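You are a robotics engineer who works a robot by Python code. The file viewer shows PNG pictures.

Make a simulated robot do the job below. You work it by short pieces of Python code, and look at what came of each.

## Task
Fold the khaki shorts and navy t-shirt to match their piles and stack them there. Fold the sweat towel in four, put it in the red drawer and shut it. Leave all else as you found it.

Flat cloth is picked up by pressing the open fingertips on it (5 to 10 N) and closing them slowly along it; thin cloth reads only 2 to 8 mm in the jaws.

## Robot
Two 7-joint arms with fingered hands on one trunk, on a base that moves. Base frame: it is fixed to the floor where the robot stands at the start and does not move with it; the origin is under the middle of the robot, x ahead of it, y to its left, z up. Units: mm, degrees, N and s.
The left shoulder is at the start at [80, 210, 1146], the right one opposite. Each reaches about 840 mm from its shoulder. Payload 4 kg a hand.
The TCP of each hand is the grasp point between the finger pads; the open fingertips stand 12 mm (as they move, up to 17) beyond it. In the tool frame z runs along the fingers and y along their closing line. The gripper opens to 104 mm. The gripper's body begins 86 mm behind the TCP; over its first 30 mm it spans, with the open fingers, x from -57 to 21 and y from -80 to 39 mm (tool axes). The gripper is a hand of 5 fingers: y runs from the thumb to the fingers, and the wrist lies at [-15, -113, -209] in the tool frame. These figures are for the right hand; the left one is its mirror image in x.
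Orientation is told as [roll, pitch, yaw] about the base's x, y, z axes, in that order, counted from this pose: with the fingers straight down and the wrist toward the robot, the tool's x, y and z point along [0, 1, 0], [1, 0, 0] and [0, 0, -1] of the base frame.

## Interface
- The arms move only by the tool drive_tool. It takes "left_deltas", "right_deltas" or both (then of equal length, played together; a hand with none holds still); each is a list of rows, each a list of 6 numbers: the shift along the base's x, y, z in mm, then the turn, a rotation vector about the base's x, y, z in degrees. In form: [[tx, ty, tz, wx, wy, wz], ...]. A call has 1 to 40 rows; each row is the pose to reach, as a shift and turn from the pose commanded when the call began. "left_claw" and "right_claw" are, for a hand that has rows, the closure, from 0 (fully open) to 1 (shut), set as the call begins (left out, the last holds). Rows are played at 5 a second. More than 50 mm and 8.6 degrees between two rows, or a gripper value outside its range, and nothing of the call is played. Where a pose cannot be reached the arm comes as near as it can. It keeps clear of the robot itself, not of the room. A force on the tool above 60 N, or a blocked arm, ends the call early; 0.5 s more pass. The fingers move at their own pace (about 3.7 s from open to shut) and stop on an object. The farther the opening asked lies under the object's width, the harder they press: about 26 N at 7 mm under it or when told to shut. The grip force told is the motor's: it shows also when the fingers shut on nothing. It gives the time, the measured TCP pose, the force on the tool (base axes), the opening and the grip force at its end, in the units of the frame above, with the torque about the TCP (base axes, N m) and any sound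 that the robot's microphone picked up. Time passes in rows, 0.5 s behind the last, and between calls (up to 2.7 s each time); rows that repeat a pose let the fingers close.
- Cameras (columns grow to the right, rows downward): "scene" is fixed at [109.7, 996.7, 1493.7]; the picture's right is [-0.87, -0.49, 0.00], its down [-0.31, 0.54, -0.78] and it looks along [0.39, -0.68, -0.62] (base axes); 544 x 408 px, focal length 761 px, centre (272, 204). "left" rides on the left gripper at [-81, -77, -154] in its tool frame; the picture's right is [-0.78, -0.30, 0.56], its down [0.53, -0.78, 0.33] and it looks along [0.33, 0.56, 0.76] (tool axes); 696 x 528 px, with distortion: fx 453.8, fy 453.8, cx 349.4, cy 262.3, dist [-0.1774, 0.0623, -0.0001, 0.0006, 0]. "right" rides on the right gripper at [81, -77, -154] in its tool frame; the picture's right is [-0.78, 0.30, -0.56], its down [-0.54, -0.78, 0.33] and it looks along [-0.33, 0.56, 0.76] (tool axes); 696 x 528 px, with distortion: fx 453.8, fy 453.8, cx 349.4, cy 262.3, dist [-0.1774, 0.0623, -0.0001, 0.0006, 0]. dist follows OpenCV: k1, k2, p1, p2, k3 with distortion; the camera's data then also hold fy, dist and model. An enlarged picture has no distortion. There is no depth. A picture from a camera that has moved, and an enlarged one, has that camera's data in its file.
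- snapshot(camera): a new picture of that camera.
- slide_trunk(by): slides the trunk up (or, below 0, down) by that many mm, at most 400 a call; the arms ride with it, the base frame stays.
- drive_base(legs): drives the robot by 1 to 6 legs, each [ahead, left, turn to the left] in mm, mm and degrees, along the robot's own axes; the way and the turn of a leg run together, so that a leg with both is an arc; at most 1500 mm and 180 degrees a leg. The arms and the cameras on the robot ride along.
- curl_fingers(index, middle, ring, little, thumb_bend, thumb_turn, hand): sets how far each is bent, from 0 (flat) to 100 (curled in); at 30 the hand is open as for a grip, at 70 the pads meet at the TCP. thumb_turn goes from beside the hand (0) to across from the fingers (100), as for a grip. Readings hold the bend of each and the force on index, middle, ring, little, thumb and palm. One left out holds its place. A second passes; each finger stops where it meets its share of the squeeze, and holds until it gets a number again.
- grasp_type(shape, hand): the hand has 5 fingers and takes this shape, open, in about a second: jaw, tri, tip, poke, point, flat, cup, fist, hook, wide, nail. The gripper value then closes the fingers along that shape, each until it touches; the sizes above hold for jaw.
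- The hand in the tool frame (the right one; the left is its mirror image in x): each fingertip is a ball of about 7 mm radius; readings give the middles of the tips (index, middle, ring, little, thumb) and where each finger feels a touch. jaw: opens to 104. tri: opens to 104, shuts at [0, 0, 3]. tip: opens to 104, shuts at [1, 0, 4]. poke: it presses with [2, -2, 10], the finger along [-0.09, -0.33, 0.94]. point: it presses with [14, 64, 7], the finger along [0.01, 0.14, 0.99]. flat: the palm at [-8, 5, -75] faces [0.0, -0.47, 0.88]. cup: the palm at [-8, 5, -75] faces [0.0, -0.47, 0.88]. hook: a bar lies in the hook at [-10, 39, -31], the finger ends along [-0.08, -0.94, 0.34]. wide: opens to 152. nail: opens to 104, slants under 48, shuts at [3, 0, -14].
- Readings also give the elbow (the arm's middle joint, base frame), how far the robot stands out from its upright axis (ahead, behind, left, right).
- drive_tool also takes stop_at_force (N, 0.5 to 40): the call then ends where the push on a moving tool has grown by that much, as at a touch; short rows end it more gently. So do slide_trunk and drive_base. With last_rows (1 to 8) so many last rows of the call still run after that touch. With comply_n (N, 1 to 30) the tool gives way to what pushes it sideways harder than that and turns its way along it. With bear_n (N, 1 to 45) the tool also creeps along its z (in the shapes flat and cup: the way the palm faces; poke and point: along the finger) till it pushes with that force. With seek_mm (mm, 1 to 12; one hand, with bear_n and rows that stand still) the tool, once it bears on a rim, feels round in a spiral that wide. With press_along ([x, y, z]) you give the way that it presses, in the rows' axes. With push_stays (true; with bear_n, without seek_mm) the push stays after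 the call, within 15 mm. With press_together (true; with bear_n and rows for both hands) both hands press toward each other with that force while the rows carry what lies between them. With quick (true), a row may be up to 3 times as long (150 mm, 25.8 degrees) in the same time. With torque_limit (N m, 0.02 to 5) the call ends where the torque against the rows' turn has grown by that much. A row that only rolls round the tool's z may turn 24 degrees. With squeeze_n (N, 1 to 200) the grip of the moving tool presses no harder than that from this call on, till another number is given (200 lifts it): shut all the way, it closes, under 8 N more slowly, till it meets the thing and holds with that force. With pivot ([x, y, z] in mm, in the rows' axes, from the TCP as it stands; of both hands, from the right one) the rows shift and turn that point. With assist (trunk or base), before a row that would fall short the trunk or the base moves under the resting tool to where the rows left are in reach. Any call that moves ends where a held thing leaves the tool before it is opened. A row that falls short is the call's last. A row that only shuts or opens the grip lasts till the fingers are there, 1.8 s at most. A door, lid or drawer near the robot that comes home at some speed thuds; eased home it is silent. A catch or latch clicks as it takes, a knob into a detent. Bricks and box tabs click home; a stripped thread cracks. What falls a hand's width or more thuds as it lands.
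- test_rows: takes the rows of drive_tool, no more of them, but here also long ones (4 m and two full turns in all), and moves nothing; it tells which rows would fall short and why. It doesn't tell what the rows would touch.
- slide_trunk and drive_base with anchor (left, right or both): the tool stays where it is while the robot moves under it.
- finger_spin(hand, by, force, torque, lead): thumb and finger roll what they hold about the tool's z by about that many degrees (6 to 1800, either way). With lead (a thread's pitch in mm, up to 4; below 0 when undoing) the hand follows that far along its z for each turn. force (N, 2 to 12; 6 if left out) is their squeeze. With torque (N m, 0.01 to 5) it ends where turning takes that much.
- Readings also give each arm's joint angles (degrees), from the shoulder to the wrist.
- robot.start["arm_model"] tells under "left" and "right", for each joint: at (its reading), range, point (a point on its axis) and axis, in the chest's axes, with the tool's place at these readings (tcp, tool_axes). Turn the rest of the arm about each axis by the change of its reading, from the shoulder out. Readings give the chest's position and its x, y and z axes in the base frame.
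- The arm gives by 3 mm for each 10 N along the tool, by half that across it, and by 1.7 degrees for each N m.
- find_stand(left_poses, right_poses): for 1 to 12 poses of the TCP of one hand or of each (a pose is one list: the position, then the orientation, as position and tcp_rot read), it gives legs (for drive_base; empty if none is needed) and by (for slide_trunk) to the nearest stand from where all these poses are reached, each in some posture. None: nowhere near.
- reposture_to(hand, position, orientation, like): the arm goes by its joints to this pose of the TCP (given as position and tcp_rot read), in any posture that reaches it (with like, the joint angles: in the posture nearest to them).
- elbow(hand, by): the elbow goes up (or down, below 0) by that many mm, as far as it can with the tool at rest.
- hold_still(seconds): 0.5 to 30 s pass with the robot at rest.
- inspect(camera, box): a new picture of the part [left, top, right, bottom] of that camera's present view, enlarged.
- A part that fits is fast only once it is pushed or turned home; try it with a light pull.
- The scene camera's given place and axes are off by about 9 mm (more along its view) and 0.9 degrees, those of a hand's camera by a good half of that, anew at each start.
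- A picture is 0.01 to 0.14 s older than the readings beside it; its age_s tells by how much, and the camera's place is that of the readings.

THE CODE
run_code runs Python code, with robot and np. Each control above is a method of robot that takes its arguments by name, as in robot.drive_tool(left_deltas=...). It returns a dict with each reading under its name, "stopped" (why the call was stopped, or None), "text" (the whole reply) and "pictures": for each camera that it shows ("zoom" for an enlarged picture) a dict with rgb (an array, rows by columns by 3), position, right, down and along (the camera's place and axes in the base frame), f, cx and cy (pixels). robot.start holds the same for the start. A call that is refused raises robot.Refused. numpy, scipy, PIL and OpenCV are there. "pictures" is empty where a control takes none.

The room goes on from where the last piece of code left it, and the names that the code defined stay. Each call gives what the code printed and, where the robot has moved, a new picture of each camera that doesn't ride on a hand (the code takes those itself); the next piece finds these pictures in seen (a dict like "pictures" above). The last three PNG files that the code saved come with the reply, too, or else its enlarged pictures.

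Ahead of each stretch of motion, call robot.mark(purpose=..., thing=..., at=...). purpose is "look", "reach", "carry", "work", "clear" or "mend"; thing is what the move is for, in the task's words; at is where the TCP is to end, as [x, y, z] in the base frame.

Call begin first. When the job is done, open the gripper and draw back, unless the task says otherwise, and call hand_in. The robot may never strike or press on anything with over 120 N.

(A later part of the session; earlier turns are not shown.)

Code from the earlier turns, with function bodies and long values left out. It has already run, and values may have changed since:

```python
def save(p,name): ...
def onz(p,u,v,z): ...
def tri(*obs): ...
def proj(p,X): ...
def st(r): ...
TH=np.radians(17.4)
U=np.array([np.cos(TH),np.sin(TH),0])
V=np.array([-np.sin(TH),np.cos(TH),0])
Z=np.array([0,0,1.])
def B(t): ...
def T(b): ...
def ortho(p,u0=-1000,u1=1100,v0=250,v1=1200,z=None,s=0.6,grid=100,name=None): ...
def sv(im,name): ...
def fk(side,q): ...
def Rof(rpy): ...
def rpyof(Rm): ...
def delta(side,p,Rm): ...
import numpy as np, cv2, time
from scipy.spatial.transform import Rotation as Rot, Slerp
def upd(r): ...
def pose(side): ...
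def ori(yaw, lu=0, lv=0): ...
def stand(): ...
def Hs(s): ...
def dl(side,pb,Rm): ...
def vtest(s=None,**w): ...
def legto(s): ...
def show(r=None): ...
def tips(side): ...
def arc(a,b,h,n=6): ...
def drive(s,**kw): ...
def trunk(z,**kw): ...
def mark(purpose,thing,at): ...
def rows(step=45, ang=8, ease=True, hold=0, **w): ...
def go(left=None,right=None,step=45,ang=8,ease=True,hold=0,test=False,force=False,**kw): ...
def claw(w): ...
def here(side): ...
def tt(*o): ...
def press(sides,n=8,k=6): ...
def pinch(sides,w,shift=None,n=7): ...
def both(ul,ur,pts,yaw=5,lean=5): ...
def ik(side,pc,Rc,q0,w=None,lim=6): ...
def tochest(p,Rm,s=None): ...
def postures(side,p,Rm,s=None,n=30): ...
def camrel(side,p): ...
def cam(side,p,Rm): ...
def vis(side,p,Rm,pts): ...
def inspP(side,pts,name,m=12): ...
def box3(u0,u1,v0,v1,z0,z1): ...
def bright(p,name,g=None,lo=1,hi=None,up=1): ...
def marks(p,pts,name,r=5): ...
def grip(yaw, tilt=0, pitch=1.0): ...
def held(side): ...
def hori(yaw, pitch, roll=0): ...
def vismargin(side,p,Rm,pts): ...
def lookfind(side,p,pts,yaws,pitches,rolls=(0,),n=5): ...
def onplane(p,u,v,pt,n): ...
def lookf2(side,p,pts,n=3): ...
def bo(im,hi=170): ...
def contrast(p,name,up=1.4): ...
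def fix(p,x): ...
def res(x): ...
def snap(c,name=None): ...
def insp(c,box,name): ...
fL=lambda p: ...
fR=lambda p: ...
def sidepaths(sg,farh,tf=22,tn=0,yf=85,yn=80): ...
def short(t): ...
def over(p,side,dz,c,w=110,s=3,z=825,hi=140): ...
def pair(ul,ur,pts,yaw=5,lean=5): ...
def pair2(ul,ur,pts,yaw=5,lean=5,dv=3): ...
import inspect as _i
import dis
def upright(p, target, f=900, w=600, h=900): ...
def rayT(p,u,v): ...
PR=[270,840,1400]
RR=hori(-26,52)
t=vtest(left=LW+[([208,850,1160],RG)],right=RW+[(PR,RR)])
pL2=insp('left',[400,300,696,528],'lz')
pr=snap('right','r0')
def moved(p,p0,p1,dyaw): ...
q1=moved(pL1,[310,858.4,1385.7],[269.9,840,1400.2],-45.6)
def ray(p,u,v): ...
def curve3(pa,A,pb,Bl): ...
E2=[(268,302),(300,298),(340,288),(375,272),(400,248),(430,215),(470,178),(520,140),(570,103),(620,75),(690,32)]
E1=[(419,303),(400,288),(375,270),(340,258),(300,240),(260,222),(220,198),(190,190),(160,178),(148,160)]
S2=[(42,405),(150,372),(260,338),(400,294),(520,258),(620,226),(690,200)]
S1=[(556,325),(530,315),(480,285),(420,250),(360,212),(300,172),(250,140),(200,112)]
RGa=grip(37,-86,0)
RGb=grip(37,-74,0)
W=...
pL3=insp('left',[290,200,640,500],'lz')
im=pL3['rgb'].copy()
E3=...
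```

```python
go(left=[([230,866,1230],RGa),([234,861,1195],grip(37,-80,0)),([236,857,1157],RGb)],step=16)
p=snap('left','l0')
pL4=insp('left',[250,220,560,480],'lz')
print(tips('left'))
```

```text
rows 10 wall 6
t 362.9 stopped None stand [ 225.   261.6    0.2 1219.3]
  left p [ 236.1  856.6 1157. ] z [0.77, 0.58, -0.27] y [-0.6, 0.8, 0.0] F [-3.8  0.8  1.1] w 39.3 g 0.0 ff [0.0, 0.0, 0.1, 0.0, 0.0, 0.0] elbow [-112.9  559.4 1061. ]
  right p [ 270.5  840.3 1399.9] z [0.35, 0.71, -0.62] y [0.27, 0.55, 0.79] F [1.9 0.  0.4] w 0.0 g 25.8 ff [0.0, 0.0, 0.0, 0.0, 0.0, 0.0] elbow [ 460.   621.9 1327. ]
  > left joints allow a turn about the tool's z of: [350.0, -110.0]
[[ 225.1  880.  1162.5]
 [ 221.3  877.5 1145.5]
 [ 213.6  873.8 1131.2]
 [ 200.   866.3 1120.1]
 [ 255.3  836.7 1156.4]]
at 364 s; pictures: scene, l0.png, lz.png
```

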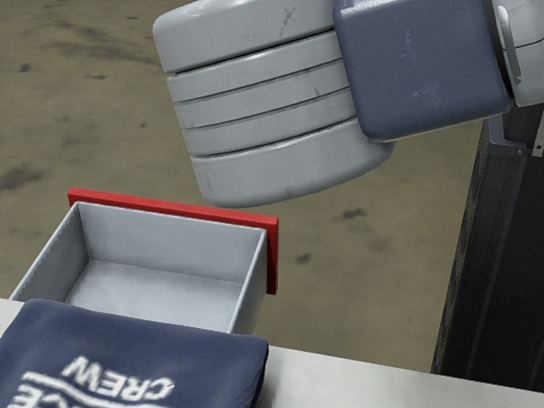

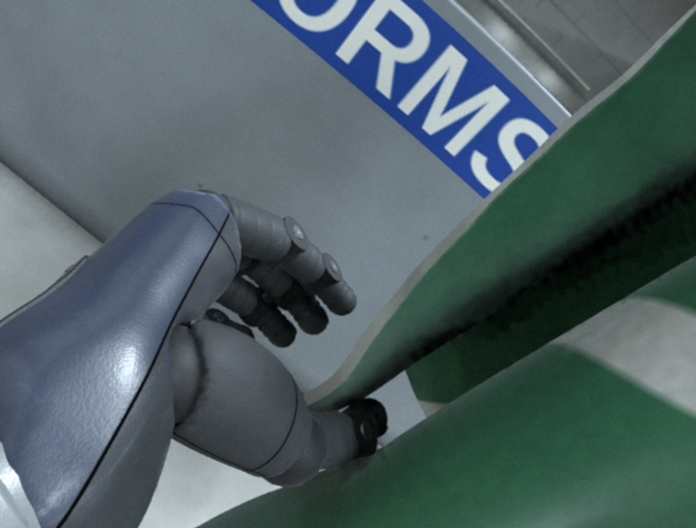

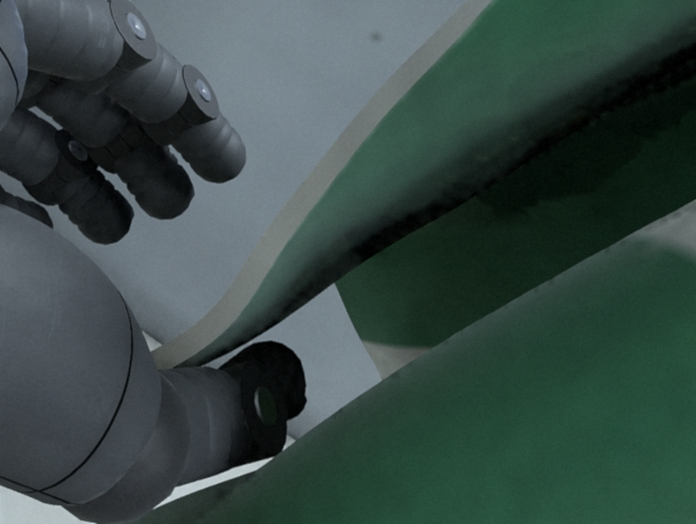

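```python
im=pL4['rgb'].copy()
for u,v in proj(pL4,np.array([B(x) for x in E3])): cv2.circle(im,(int(u),int(v)),4,(255,0,0),-1)
sv(im,'lz0')
mark('reach','sweat towel second corner',[242,848,1157])
p0=np.array(here('left')[0]) if np.ndim(here('left')[0]) else np.array(here('left'))
d=B([242,848,1157])-B([236.1,856.6,1157])
rows_=[[*(d*min(1,(i+1)/6)),0,0,0] for i in range(9)]
r=robot.drive_tool(left_deltas=rows_,left_claw=1);show(r)
held('left');held('right')
p=snap('left','l0')
```

```text
t 366.2 stopped None stand [ 225.   261.6    0.2 1219.3]
  left p [ 241.6  848.1 1157. ] z [0.77, 0.58, -0.27] y [-0.6, 0.8, 0.0] F [-4.1  1.9 -1.2] w 0.0 g 25.2 ff [0.0, 0.0, 0.0, 0.0, 0.0, 0.1] elbow [-111.3  561.  1062. ]
  right p [ 270.4  840.3 1399.9] z [0.35, 0.71, -0.62] y [0.27, 0.55, 0.79] F [1.9 0.  0.5] w 0.0 g 26.2 ff [0.1, 0.0, 0.0, 0.0, 0.0, 0.0] elbow [ 460.   621.9 1327. ]
  > left joints allow a turn about the tool's z of: [350.0, -110.0]
left tip gap index/middle to thumb [16.7 14.8]
right tip gap index/middle to thumb [8.6 6.8]
at 366 s; pictures: scene, lz0.png, l0.png
```

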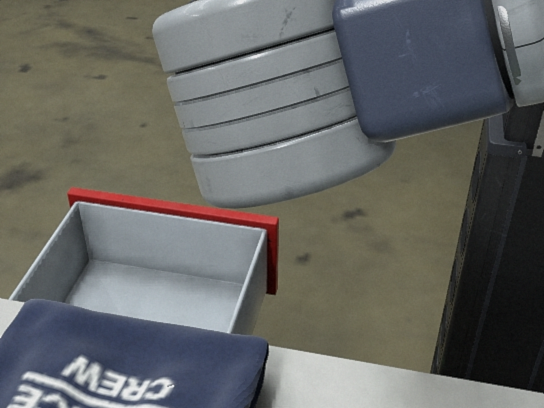

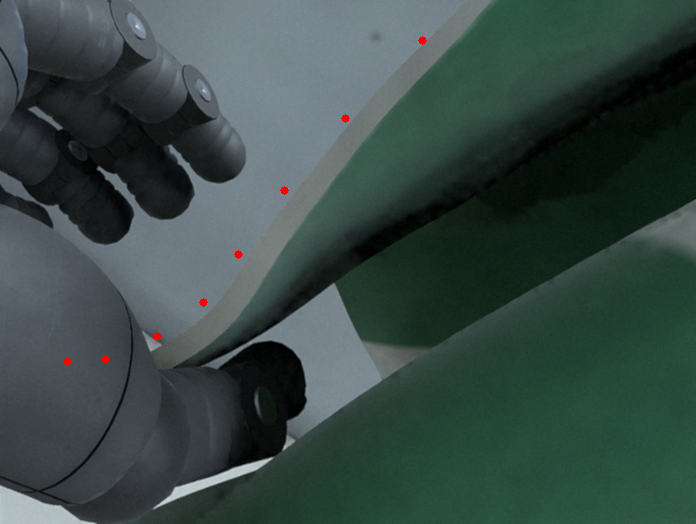

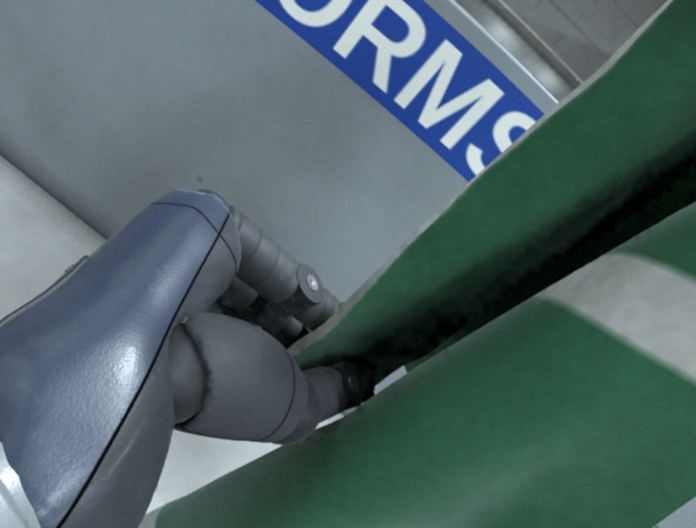

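```python
from scipy.spatial.transform import Slerp
def slerp(Ra,Rb,s): return Slerp([0,1],Rot.from_matrix([Ra,Rb]))(s).as_matrix()
L0=np.array([241.6,848.1,1157]);R0=np.array([270.4,840.3,1400])
m0=(L0+R0)/2;m1=np.array([225,850,1275.])
a0=np.arctan2(R0[2]-L0[2],R0[0]-L0[0]);D0=np.linalg.norm(R0-L0)
RL1=ori(0,-3,25);RR1=hori(20,28)
LW=[];RW=[]
for s in np.linspace(0,1,7)[1:]:
    a=a0*(1-s);D=D0-6*np.sin(np.pi*s)+s*3;m=m0+(m1-m0)*s
    h=np.array([np.cos(a),0,np.sin(a)])*D/2+np.array([0,-4*(1-s),0])
    LW.append((m-h,slerp(RGb,RL1,s)));RW.append((m+h,slerp(RR,RR1,s)))
t=vtest(left=LW,right=RW);print(D0,t)
if short(t)=='OK':
    mark('work','sweat towel (spread)',RW[-1][0].tolist())
    go(left=LW,right=RW,step=25,ang=6)
    held('left');held('right')
    p=snap('left','l0');p=snap('right','r0')
```

```text
Traceback (most recent call last):
  File "code125", line 11, in <module>
    LW.append((m-h,slerp(RGb,RL1,s)));RW.append((m+h,slerp(RR,RR1,s)))
                   ~~~~~^^^^^^^^^^^
  File "code125", line 2, in slerp
    def slerp(Ra,Rb,s): return Slerp([0,1],Rot.from_matrix([Ra,Rb]))(s).as_matrix()
                                           ~~~~~~~~~~~~~~~^^^^^^^^^
ValueError: setting an array element with a sequence. The requested array has an inhomogeneous shape after 2 dimensions. The detected shape was (2, 3) + inhomogeneous part.
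at 366 s; pictures: none, as the robot has not moved
```

```python
import types
def names(c):
    s=set(c.co_names)
    for k in c.co_consts:
        if hasattr(k,'co_code'): s|=names(k)
    return s
used={}
for k,g in list(globals().items()):
    if isinstance(g,types.FunctionType) and g.__code__.co_filename.startswith('code'):
        for n in names(g.__code__):
            if n in globals() and not isinstance(globals()[n],(types.FunctionType,types.ModuleType,type)): used.setdefault(n,[]).append(k)
for n,v in used.items():
    x=globals()[n];print(n,type(x).__name__,getattr(x,'shape',''),v)
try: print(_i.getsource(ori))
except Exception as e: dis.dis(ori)
```

```text
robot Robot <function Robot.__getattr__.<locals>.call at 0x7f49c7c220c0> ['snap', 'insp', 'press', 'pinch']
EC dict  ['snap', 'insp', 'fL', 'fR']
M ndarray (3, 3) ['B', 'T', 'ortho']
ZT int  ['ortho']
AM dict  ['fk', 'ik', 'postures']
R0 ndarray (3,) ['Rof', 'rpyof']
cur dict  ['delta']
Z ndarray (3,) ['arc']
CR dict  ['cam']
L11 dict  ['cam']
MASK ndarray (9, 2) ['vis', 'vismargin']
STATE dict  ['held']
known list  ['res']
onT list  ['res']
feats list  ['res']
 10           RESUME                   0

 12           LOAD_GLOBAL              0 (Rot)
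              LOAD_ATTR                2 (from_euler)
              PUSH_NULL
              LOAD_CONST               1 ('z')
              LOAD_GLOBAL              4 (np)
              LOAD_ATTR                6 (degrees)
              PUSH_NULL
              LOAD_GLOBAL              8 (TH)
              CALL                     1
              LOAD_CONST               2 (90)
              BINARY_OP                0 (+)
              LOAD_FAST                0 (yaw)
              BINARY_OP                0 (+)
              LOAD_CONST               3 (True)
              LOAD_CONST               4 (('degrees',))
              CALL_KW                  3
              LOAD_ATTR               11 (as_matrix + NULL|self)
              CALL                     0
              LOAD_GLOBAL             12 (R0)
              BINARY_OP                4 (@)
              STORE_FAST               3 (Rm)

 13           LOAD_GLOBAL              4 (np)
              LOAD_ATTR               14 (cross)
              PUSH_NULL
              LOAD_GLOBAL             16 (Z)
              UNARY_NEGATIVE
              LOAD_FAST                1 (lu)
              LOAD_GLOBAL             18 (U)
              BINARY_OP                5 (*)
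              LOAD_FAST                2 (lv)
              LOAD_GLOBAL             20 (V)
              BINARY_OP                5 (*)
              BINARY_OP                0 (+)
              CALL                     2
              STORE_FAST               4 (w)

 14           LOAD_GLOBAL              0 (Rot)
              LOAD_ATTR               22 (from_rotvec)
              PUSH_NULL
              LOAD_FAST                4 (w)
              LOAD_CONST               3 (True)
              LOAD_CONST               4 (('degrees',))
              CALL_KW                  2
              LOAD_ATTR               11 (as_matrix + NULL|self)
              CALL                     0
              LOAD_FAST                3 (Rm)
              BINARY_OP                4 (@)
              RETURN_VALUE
at 366 s; pictures: none, as the robot has not moved
```

```python
R0=np.array([[0,1,0],[1,0,0],[0,0,-1.]])
print(np.abs(grip(37,-74,0)-RGb).max())
used={}
for k,g_ in list(globals().items()):
    if isinstance(g_,types.FunctionType) and g_.__globals__ is globals():
        for n in names(g_.__code__):
            if n in globals() and not isinstance(globals()[n],(types.FunctionType,types.ModuleType,type)): used.setdefault(n,[]).append(k)
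for n,v_ in used.items():
    x=globals()[n];print(n,type(x).__name__,x.shape if isinstance(x,np.ndarray) else '',v_)
print(U,V,Z,TH)
```

```text
0.0
robot Robot  ['snap', 'insp', 'vtest', 'drive', 'trunk', 'mark', 'go', 'press', 'pinch']
EC dict  ['snap', 'insp', 'fL', 'fR']
M ndarray (3, 3) ['B', 'T', 'ortho']
ZT int  ['ortho']
AM dict  ['fk', 'ik', 'postures']
R0 ndarray (3, 3) ['Rof', 'rpyof', 'ori']
cur dict  ['delta']
STATE dict  ['upd', 'pose', 'stand', 'show', 'tips', 'trunk', 'held']
V ndarray (3,) ['ori']
Z ndarray (3,) ['ori', 'arc']
U ndarray (3,) ['ori']
TH float64  ['ori', 'stand', 'Hs']
x float64  ['ik']
CR dict  ['cam']
L11 dict  ['cam']
MASK ndarray (9, 2) ['vis', 'vismargin']
known list  ['res']
onT list  ['res']
feats list  ['res']
[1.  0.3 0. ] [-0.3  1.   0. ] [0. 0. 1.] 0.3036872898470133
at 366 s; pictures: none, as the robot has not moved
```

```python
pl_=np.array([241.6,848.1,1157]);pr_=np.array([270.4,840.3,1400])
m0=(pl_+pr_)/2;m1=np.array([225,850,1275.])
a0=np.arctan2(pr_[2]-pl_[2],pr_[0]-pl_[0]);D0=np.linalg.norm(pr_-pl_)
RL1=ori(0,-3,25);RR1=hori(20,28)
LW=[];RW=[]
for s in np.linspace(0,1,7)[1:]:
    a=a0*(1-s);D=D0-6*np.sin(np.pi*s)+s*3;m=m0+(m1-m0)*s
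    h=np.array([np.cos(a),0,np.sin(a)])*D/2+np.array([0,-4*(1-s),0])
    LW.append((m-h,slerp(RGb,RL1,s)));RW.append((m+h,slerp(RR,RR1,s)))
t=vtest(left=LW,right=RW);print(D0,t)
if short(t)=='OK':
    mark('work','sweat towel (spread)',RW[-1][0].tolist())
    go(left=LW,right=RW,step=25,ang=6)
    held('left');held('right')
    p=snap('left','l0');p=snap('right','r0')
```

```text
244.82499872357806 every row is in reach
rows 15 wall 12
t 371.0 stopped None stand [ 225.   261.6    0.2 1219.7]
  left p [ 102.5  849.4 1275. ] z [-0.05, 0.42, -0.91] y [0.01, 0.91, 0.42] F [ 0.4 -0.2 -2.2] w 0.0 g 25.6 ff [0.0, 0.0, 0.0, 0.0, 0.0, 0.0] elbow [-161.8  570.5 1288. ]
  right p [ 349.2  850.  1275.1] z [-0.17, 0.44, -0.88] y [-0.3, 0.83, 0.47] F [-1.7  0.5 -0.1] w 0.0 g 25.7 ff [0.0, 0.0, 0.0, 0.0, 0.0, 0.1] elbow [ 611.9  584.8 1180. ]
  > left joints allow a turn about the tool's z of: [120.0, -50.0]
  > right joints allow a turn about the tool's z of: [80.0, -120.0]
left tip gap index/middle to thumb [15.9 12. ]
right tip gap index/middle to thumb [6.6 5.8]
at 372 s; pictures: scene, l0.png, r0.png
```

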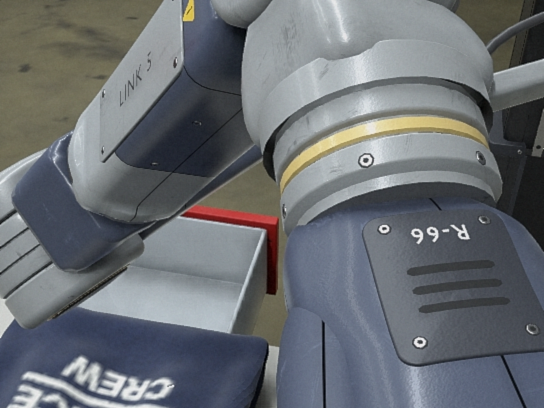

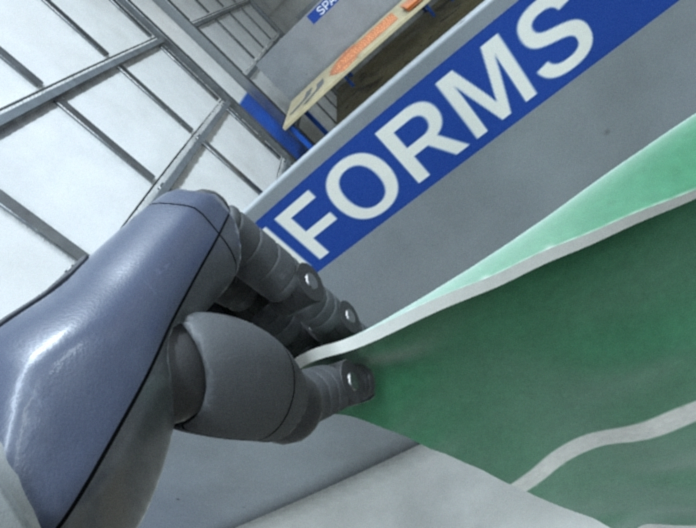

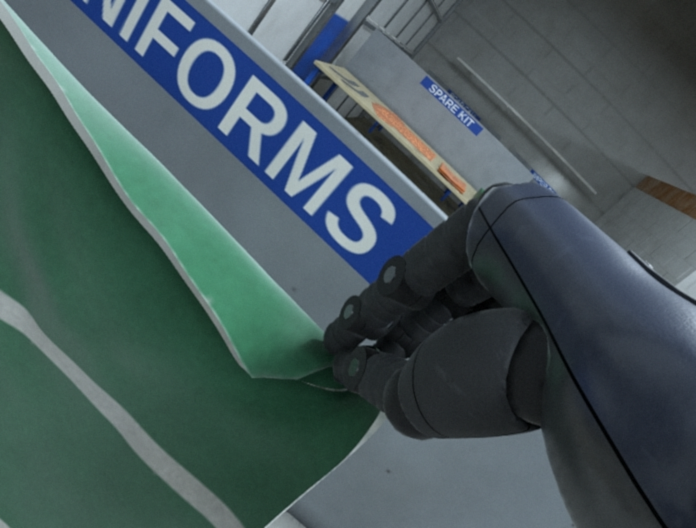

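```python
for pit in (20,10,0,-10):
    Rl=ori(0,0,pit);Rr=ori(20,-3,pit)
    ml=[round(vismargin('left',[102,850,1215],Rl,[[u_,850,850]])) for u_ in (90,150,225)]
    mr=[round(vismargin('right',[350,850,1215],Rr,[[u_,850,850]])) for u_ in (360,300,225)]
    t=vtest(left=[([102,850,1215],Rl),([102,670,1010],Rl),([102,830,845],Rl)],right=[([350,850,1215],Rr),([350,670,1010],Rr),([350,830,845],Rr)])
    print(pit,ml,mr,t[:200])
pl=snap('left');pr=snap('right')
for nm,p_,pts_ in (('L',pl,[(345,413),(520,485),(600,440),(696,403),(300,360),(696,190)]),('R',pr,[(252,375),(380,415),(265,527),(240,525),(0,305),(130,440)])):
    for u_,v_ in pts_: print(nm,(u_,v_),onplane(p_,u_,v_,[225,852,1200],[0,1,0]).round())
```

```text
20 [-8, 16, -27] [4, 40, -18] every row is in reach
10 [55, 80, 20] [56, 94, 43] every row is in reach
0 [111, 123, 58] [101, 141, 95] every row is in reach
-10 [111, 153, 92] [84, 130, 142] every row is in reach
L (345, 413) [  74.  852. 1242.]
L (520, 485) [ 101.  852. 1109.]
L (600, 440) [ 158.  852. 1117.]
L (696, 403) [ 212.  852. 1106.]
L (300, 360) [  84.  852. 1283.]
L (696, 190) [ 249.  852. 1244.]
R (252, 375) [ 325.  852. 1225.]
R (380, 415) [ 378.  852. 1258.]
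R (265, 527) [ 392.  852. 1143.]
R (240, 525) [ 382.  852. 1129.]
R (0, 305) [ 187.  852. 1123.]
R (130, 440) [ 300.  852. 1119.]
at 374 s; pictures: scene, left.png, right.png
```

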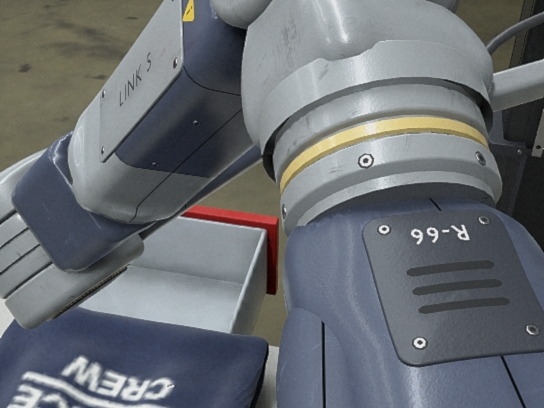

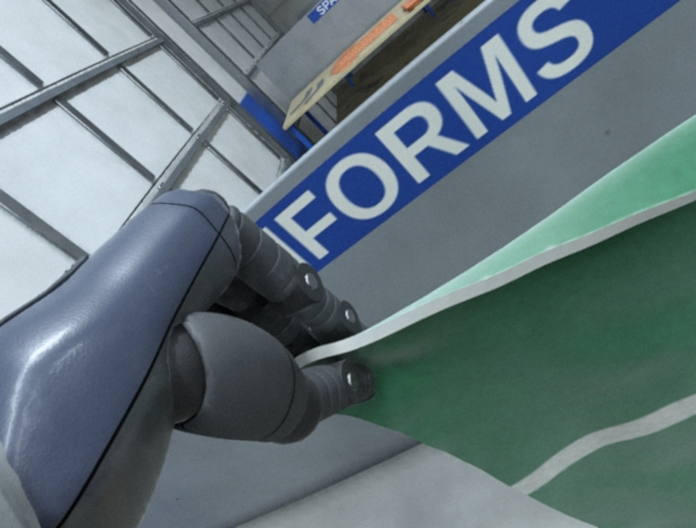

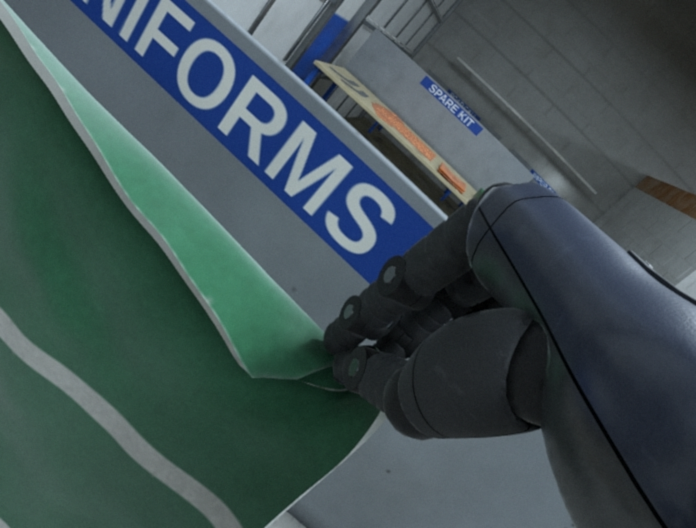

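```python
RL2=ori(0,0,2);RR2=ori(18,-3,2)
mark('work','sweat towel (first fold)',[350,860,1235])
go(left=[([101,860,1235],RL2)],right=[([350,860,1235],RR2)],step=15,ang=5)
held('left');held('right')
pl=snap('left','l0');pr=snap('right','r0')
```

```text
rows 7 wall 6
t 375.6 stopped None stand [ 225.   261.6    0.2 1218.9]
  left p [ 101.   860.9 1235.2] z [-0.0, 0.03, -1.0] y [-0.0, 1.0, 0.03] F [1.  0.6 0.6] w 0.0 g 25.8 ff [0.0, 0.0, 0.0, 0.0, 0.0, 0.0] elbow [-128.7  592.6 1289. ]
  right p [ 349.9  859.9 1234.5] z [-0.06, 0.03, -1.0] y [-0.32, 0.95, 0.05] F [-2.3 -1.9 -0.2] w 0.0 g 26.3 ff [0.0, 0.1, 0.1, 0.1, 0.0, 0.0] elbow [ 576.6  609.5 1228. ]
  > left joints allow a turn about the tool's z of: [100.0, -50.0]
  > right joints allow a turn about the tool's z of: [70.0, -80.0]
left tip gap index/middle to thumb [15.9 13.4]
right tip gap index/middle to thumb [6.6 6.5]
at 376 s; pictures: scene, l0.png, r0.png
```

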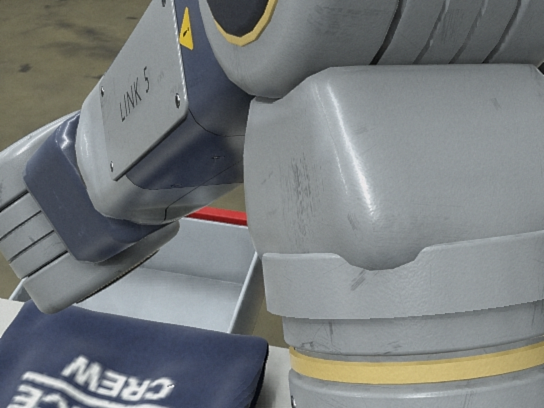

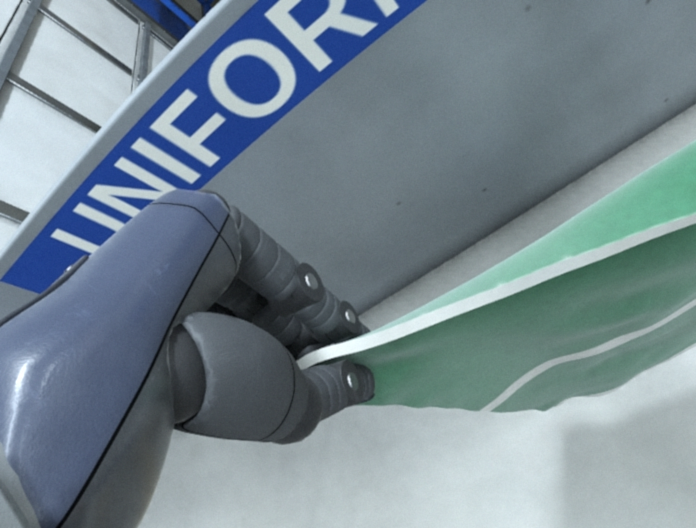

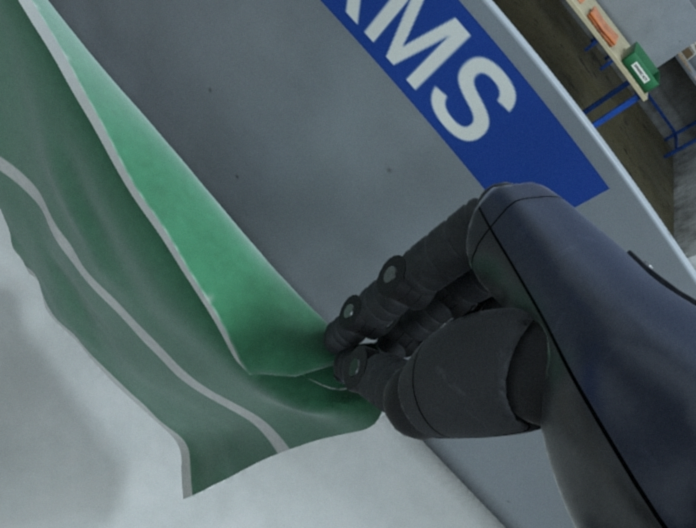

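```python
pa=insp('left',[456,270,696,452],'lz');pb=insp('right',[0,150,400,528],'rz')
for u_,v_ in [(184,497),(283,452),(380,415)]: print(onplane(pr,u_,v_,[225,860,1200],[0,1,0]).round())
for u_,v_ in [(565,402),(484,411)]: print(onplane(pl,u_,v_,[225,860,1200],[0,1,0]).round())
```

```text
[476. 860. 569.]
[ 400.  860. 1082.]
[ 385.  860. 1212.]
[139. 860. 916.]
[  94.  860. 1037.]
at 377 s; pictures: lz.png, rz.png
```

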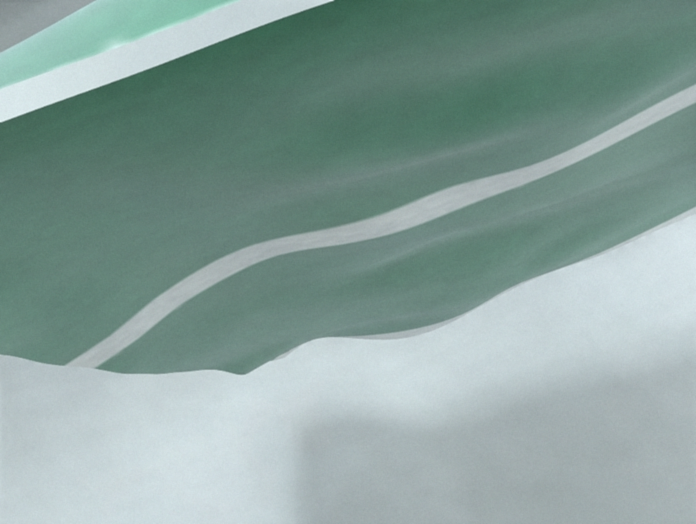

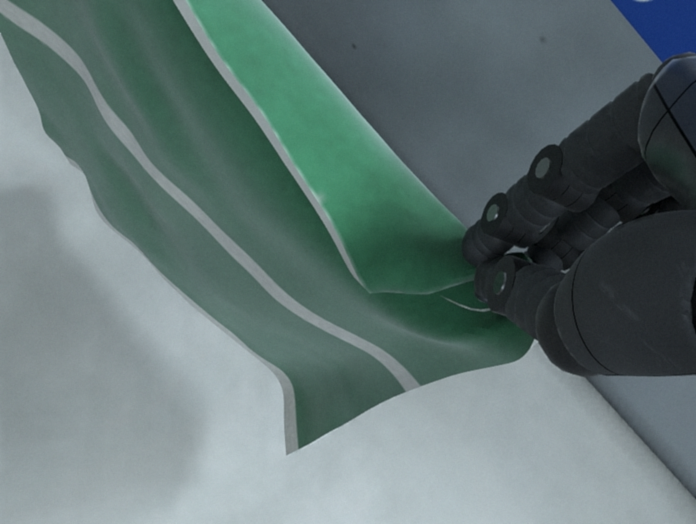

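```python
for b_ in [(45,130),(80,170),(100,215)]:
    for a_ in [(243,375),(320,338),(400,337)]:
        print(a_,b_,tt((pa,*a_),(pb,*b_)))
for z_ in (900,880,860,840): print(z_,onz(pb,287,455,z_).round(),onz(pa,243,375,z_).round(),onz(pb,270,365,z_).round(),onz(pb,170,285,z_).round())
```

```text
(243, 375) (45, 130) (array([120.4, 858.8, 933.3]), [0.3, 0.3])
(320, 338) (45, 130) (array([ 156.6,  841.1, 1023. ]), [2.4, 2.4])
(400, 337) (45, 130) (array([ 176.5,  827.6, 1072.8]), [0.2, 0.2])
(243, 375) (80, 170) (array([ 93.3, 896.1, 738.8]), [3.6, 3.6])
(320, 338) (80, 170) (array([147.7, 863.5, 905.2]), [0.7, 0.7])
(400, 337) (80, 170) (array([174.6, 842.3, 990.1]), [1.7, 1.7])
(243, 375) (100, 215) (array([ 23.6, 977.6, 257.7]), [0.9, 0.9])
(320, 338) (100, 215) (array([130.4, 898.1, 688.4]), [4.4, 4.4])
(400, 337) (100, 215) (array([170.2, 861.9, 851.1]), [0.3, 0.3])
900 [144. 910. 900.] [-148.  859.  900.] [ 79. 926. 900.] [-11. 889. 900.]
880 [147. 914. 880.] [-152.  862.  880.] [ 79. 931. 880.] [-14. 892. 880.]
860 [150. 918. 860.] [-156.  864.  860.] [ 80. 936. 860.] [-17. 895. 860.]
840 [154. 922. 840.] [-160.  867.  840.] [ 81. 940. 840.] [-20. 898. 840.]
at 377 s; pictures: none, as the robot has not moved
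```

```python
def P2(pts_,ul=101,ur=350,dv=0):
    return dict(left=[([ul,v_,z_],ori(0,0,pi_)) for v_,z_,pi_ in pts_],right=[([ur,v_+dv,z_],ori(18,-3,pi_)) for v_,z_,pi_ in pts_])
w_=P2([(850,1195,3),(795,1148,5),(725,1080,6),(655,1008,6)])
print(vtest(**w_))
mark('work','sweat towel (first fold)',[350,655,1008])
go(**w_,step=22)
held('left');held('right')
pl=snap('left','l0');pr=snap('right','r0')
```

```text
every row is in reach
rows 16 wall 12
t 380.6 stopped None stand [ 225.   261.6    0.2 1219.6]
  left p [ 100.3  654.2 1007.8] z [0.0, 0.11, -0.99] y [-0.0, 0.99, 0.11] F [1.4 0.9 0.6] w 0.0 g 26.0 ff [0.1, 0.0, 0.0, 0.0, 0.1, 0.0] elbow [-210.3  522.8 1152. ]
  right p [ 349.7  654.6 1008.5] z [-0.05, 0.11, -0.99] y [-0.3, 0.95, 0.11] F [-2.  -0.5  0.4] w 0.0 g 26.1 ff [0.0, 0.0, 0.0, 0.1, 0.1, 0.1] elbow [ 635.5  452.7 1022. ]
  > left joints allow a turn about the tool's z of: [250.0, -80.0]
  > right joints allow a turn about the tool's z of: [30.0, -230.0]
left tip gap index/middle to thumb [15.9 13.4]
right tip gap index/middle to thumb [6.6 6.5]
at 381 s; pictures: scene, l0.png, r0.png
```

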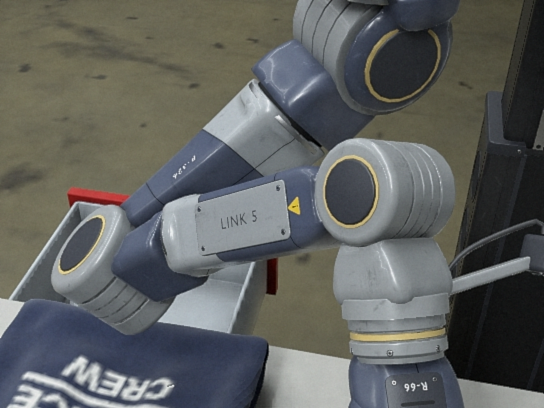

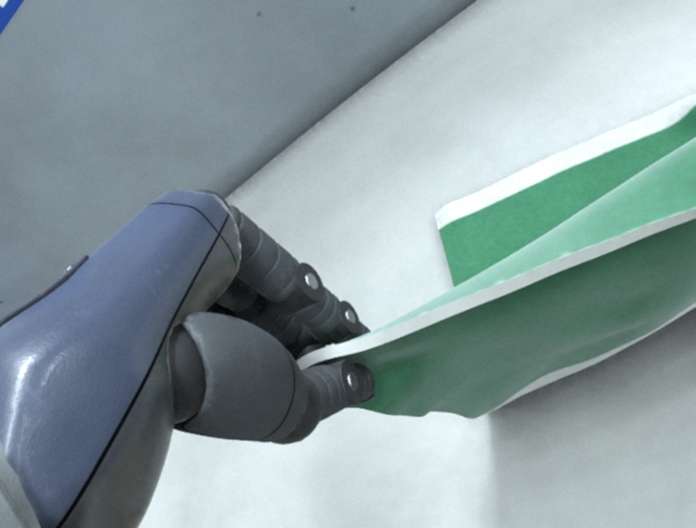

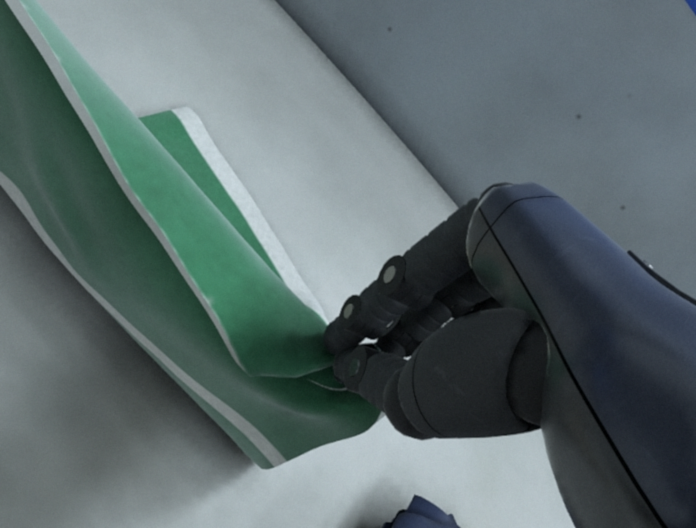

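```python
oa=ortho(pl,0,480,560,940,z=826,s=1.7,grid=50);ob=ortho(pr,0,480,560,940,z=826,s=1.7,grid=50)
sv(oa,'oa');sv(ob,'ob')
print(T(onz(pl,436,213,826)).round(),T(onz(pr,187,107,826)).round(),tt((pl,436,213),(pr,187,107)))
```

```text
[134. 851. 826.] [132. 851. 826.] (array([134.6, 846.9, 830.6]), [0.2, 0.2])
at 381 s; pictures: oa.png, ob.png
```

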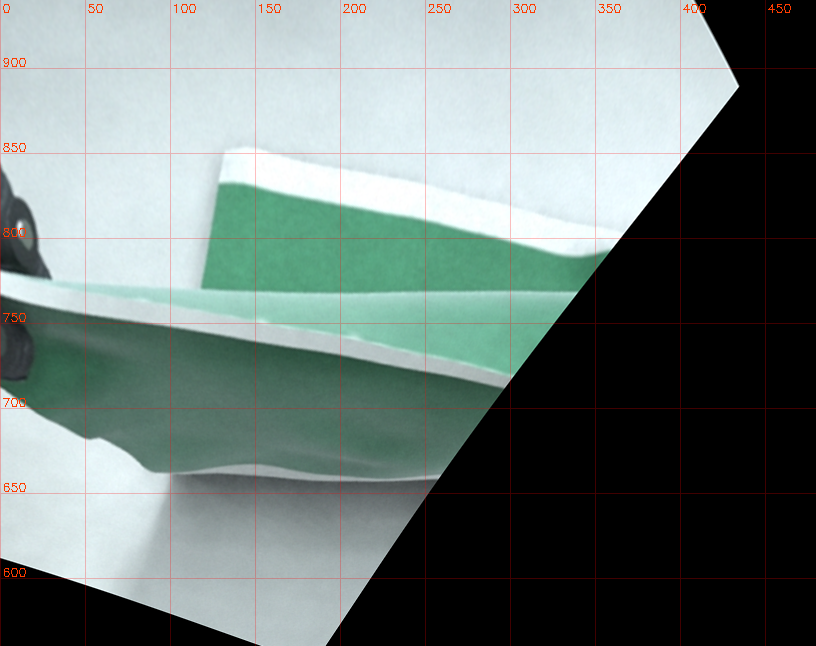

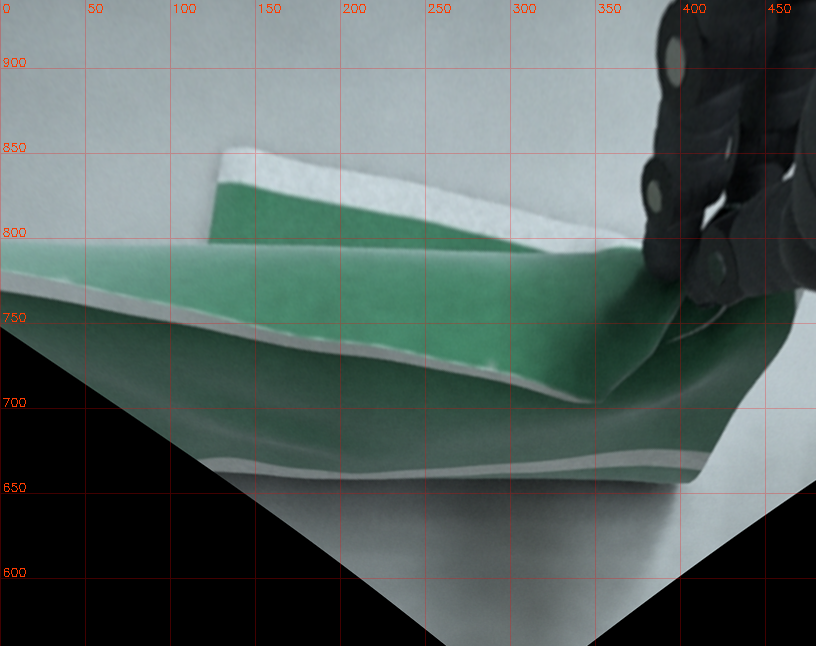

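```python
pa=insp('left',[576,60,696,180],'lz');pb=insp('right',[240,240,400,420],'rz')
```

```text
at 381 s; pictures: lz.png, rz.png
```

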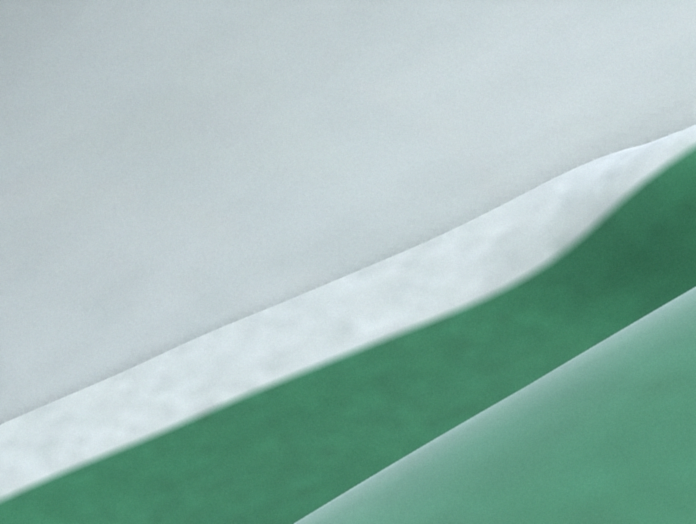

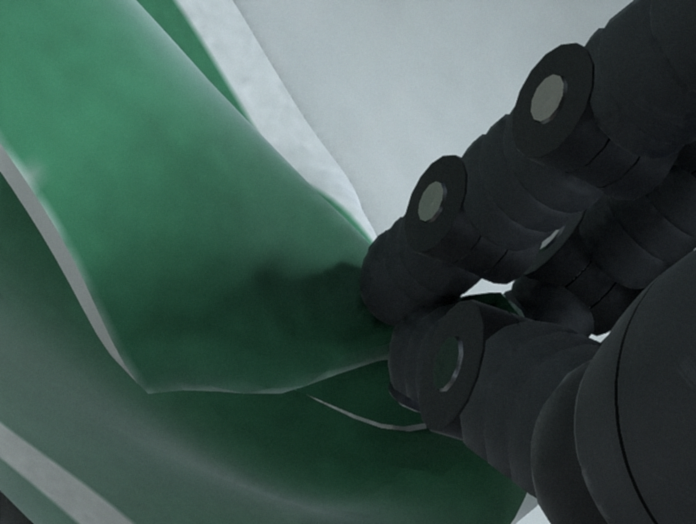

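```python
w_=dict(left=[([121,660,1002],ori(-12,0,6))],right=[([359,613,957],ori(6,-3,6))])
print(vtest(**w_))
go(**w_,step=14,ang=4)
held('left');held('right')
pl=snap('left');pr=snap('right')
sv(np.hstack([pl['rgb'],pr['rgb']]),'lr')
oa=ortho(pl,60,520,560,940,z=826,s=1.7,grid=50);ob=ortho(pr,60,520,560,940,z=826,s=1.7,grid=50)
sv(oa,'oa');sv(ob,'ob')
```

```text
every row is in reach
rows 6 wall 6
t 382.6 stopped None stand [ 225.   261.6    0.2 1219.2]
  left p [ 120.9  659.8 1001.7] z [0.0, 0.1, -1.0] y [0.21, 0.97, 0.1] F [-0.9  0.1  0.5] w 0.0 g 25.5 ff [0.0, 0.0, 0.0, 0.1, 0.0, 0.0] elbow [-214.6  518.9 1153. ]
  right p [359.2 612.5 957.3] z [-0.05, 0.11, -0.99] y [-0.11, 0.99, 0.11] F [-0.6  0.1  0. ] w 0.0 g 26.0 ff [0.0, 0.1, 0.0, 0.1, 0.0, 0.0] elbow [633.6 379.9 994. ]
  > left joints allow a turn about the tool's z of: [240.0, -90.0]
  > right joints allow a turn about the tool's z of: [30.0, -260.0]
left tip gap index/middle to thumb [15.9 13.4]
right tip gap index/middle to thumb [9.1 7. ]
at 383 s; pictures: scene, lr.png, oa.png, ob.png
```

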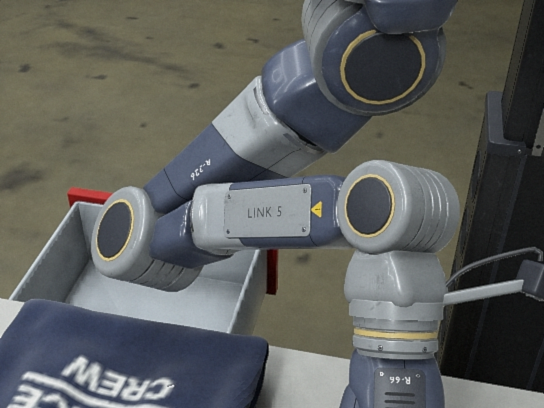

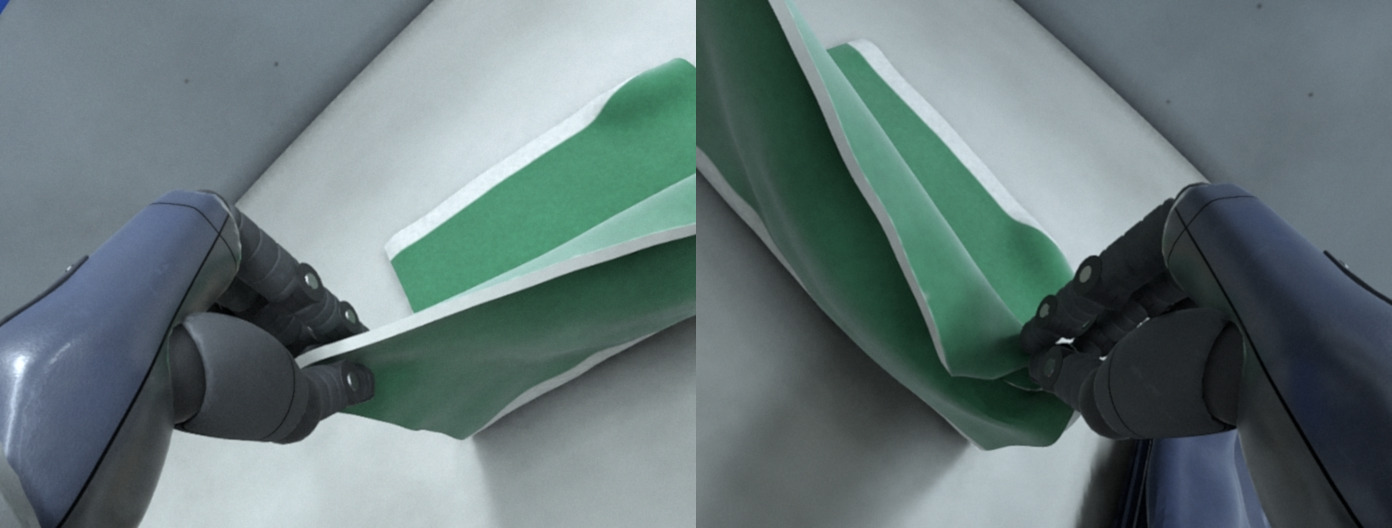

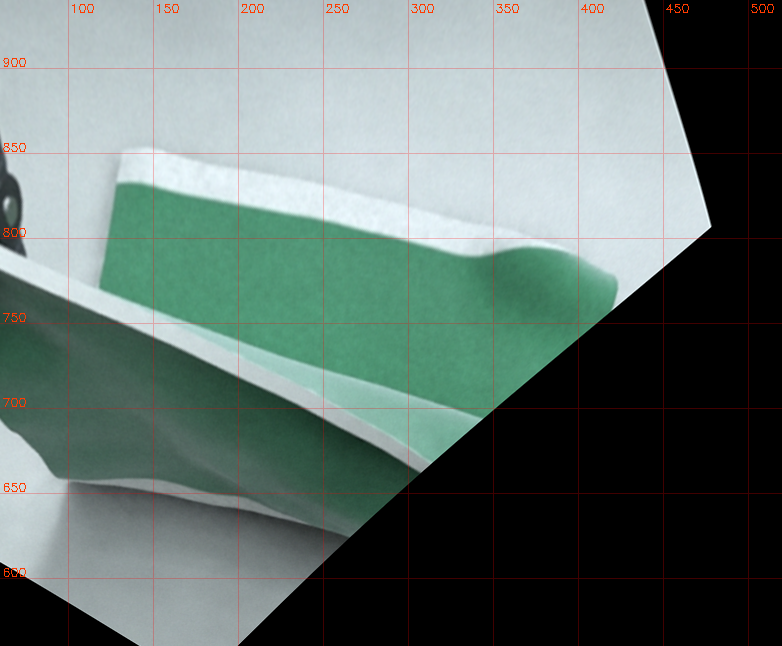

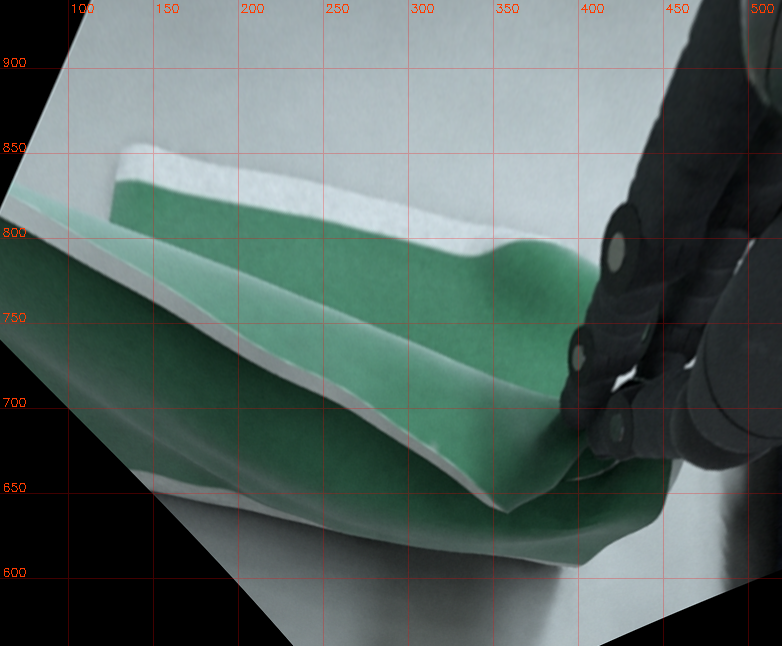

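```python
for pit in (6,15,25):
    w_=dict(left=[([110,600,995],ori(-12,0,pit)),([99,540,985],ori(-12,0,pit))],right=[([348,553,950],ori(6,-3,pit)),([337,493,940],ori(6,-3,pit))])
    print(pit,vtest(**w_)[:250])
```

```text
6 left hand would fall short: row 2 (row 2: the arm would meet the robot's body; short by 64.0 mm and 0.0 degrees; the last pose is in reach with the trunk moved by 100.0 mm; with assist the robot looks for a place from which the rows are in reach) | r
15 left hand would fall short: row 1, 2 (row 1: the arm would meet the robot's body; short by 19.0 mm and 3.0 degrees; the last pose is in reach with the trunk moved by 100.0 mm; with assist the robot looks for a place from which the rows are in reach) 
25 left hand would fall short: row 1, 2 (row 1: the arm would meet the robot's body; short by 28.0 mm and 8.0 degrees; the last pose is in reach with the trunk moved by 50.0 mm; with assist the robot looks for a place from which the rows are in reach) |
at 383 s; pictures: scene
```

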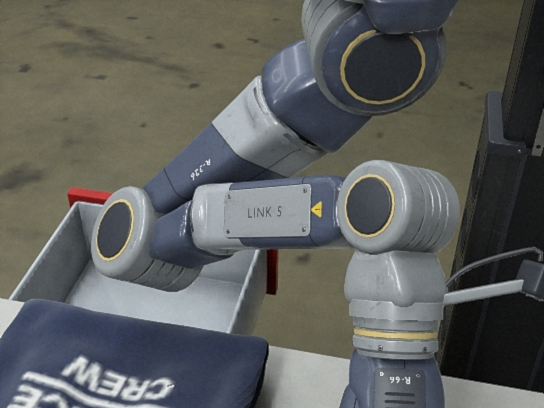

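```python
mark('work','sweat towel (draw flat)',[338,498,957])
drive((204,147,0.2,1219))
held('left');held('right')
def views(u0=40,u1=500,v0=440,v1=900,z=826,s=1.6):
    global pl,pr
    pl=snap('left');pr=snap('right')
    sv(np.hstack([pl['rgb'],pr['rgb']]),'lr')
    sv(np.hstack([ortho(pl,u0,u1,v0,v1,z=z,s=s,grid=50),ortho(pr,u0,u1,v0,v1,z=z,s=s,grid=50)]),'oo')
views()
```

```text
t 384.5 stopped None stand [ 204.3  151.1    0.3 1219.2]
  left p [  99.7  548.5 1001.9] z [0.0, 0.1, -0.99] y [0.21, 0.97, 0.1] F [ 1.3  0.9 -0.6] w 0.0 g 25.7 ff [0.0, 0.0, 0.1, 0.0, 0.1, 0.0] elbow [-236.3  406.3 1153. ]
  right p [338.2 501.3 957.5] z [-0.05, 0.11, -0.99] y [-0.11, 0.99, 0.11] F [-2.4  0.2 -0.3] w 0.0 g 26.1 ff [0.0, 0.0, 0.0, 0.0, 0.0, 0.0] elbow [613.5 268.9 994. ]
left tip gap index/middle to thumb [15.9 13.4]
right tip gap index/middle to thumb [9.1 7. ]
at 385 s; pictures: scene, right.png, lr.png, oo.png
```

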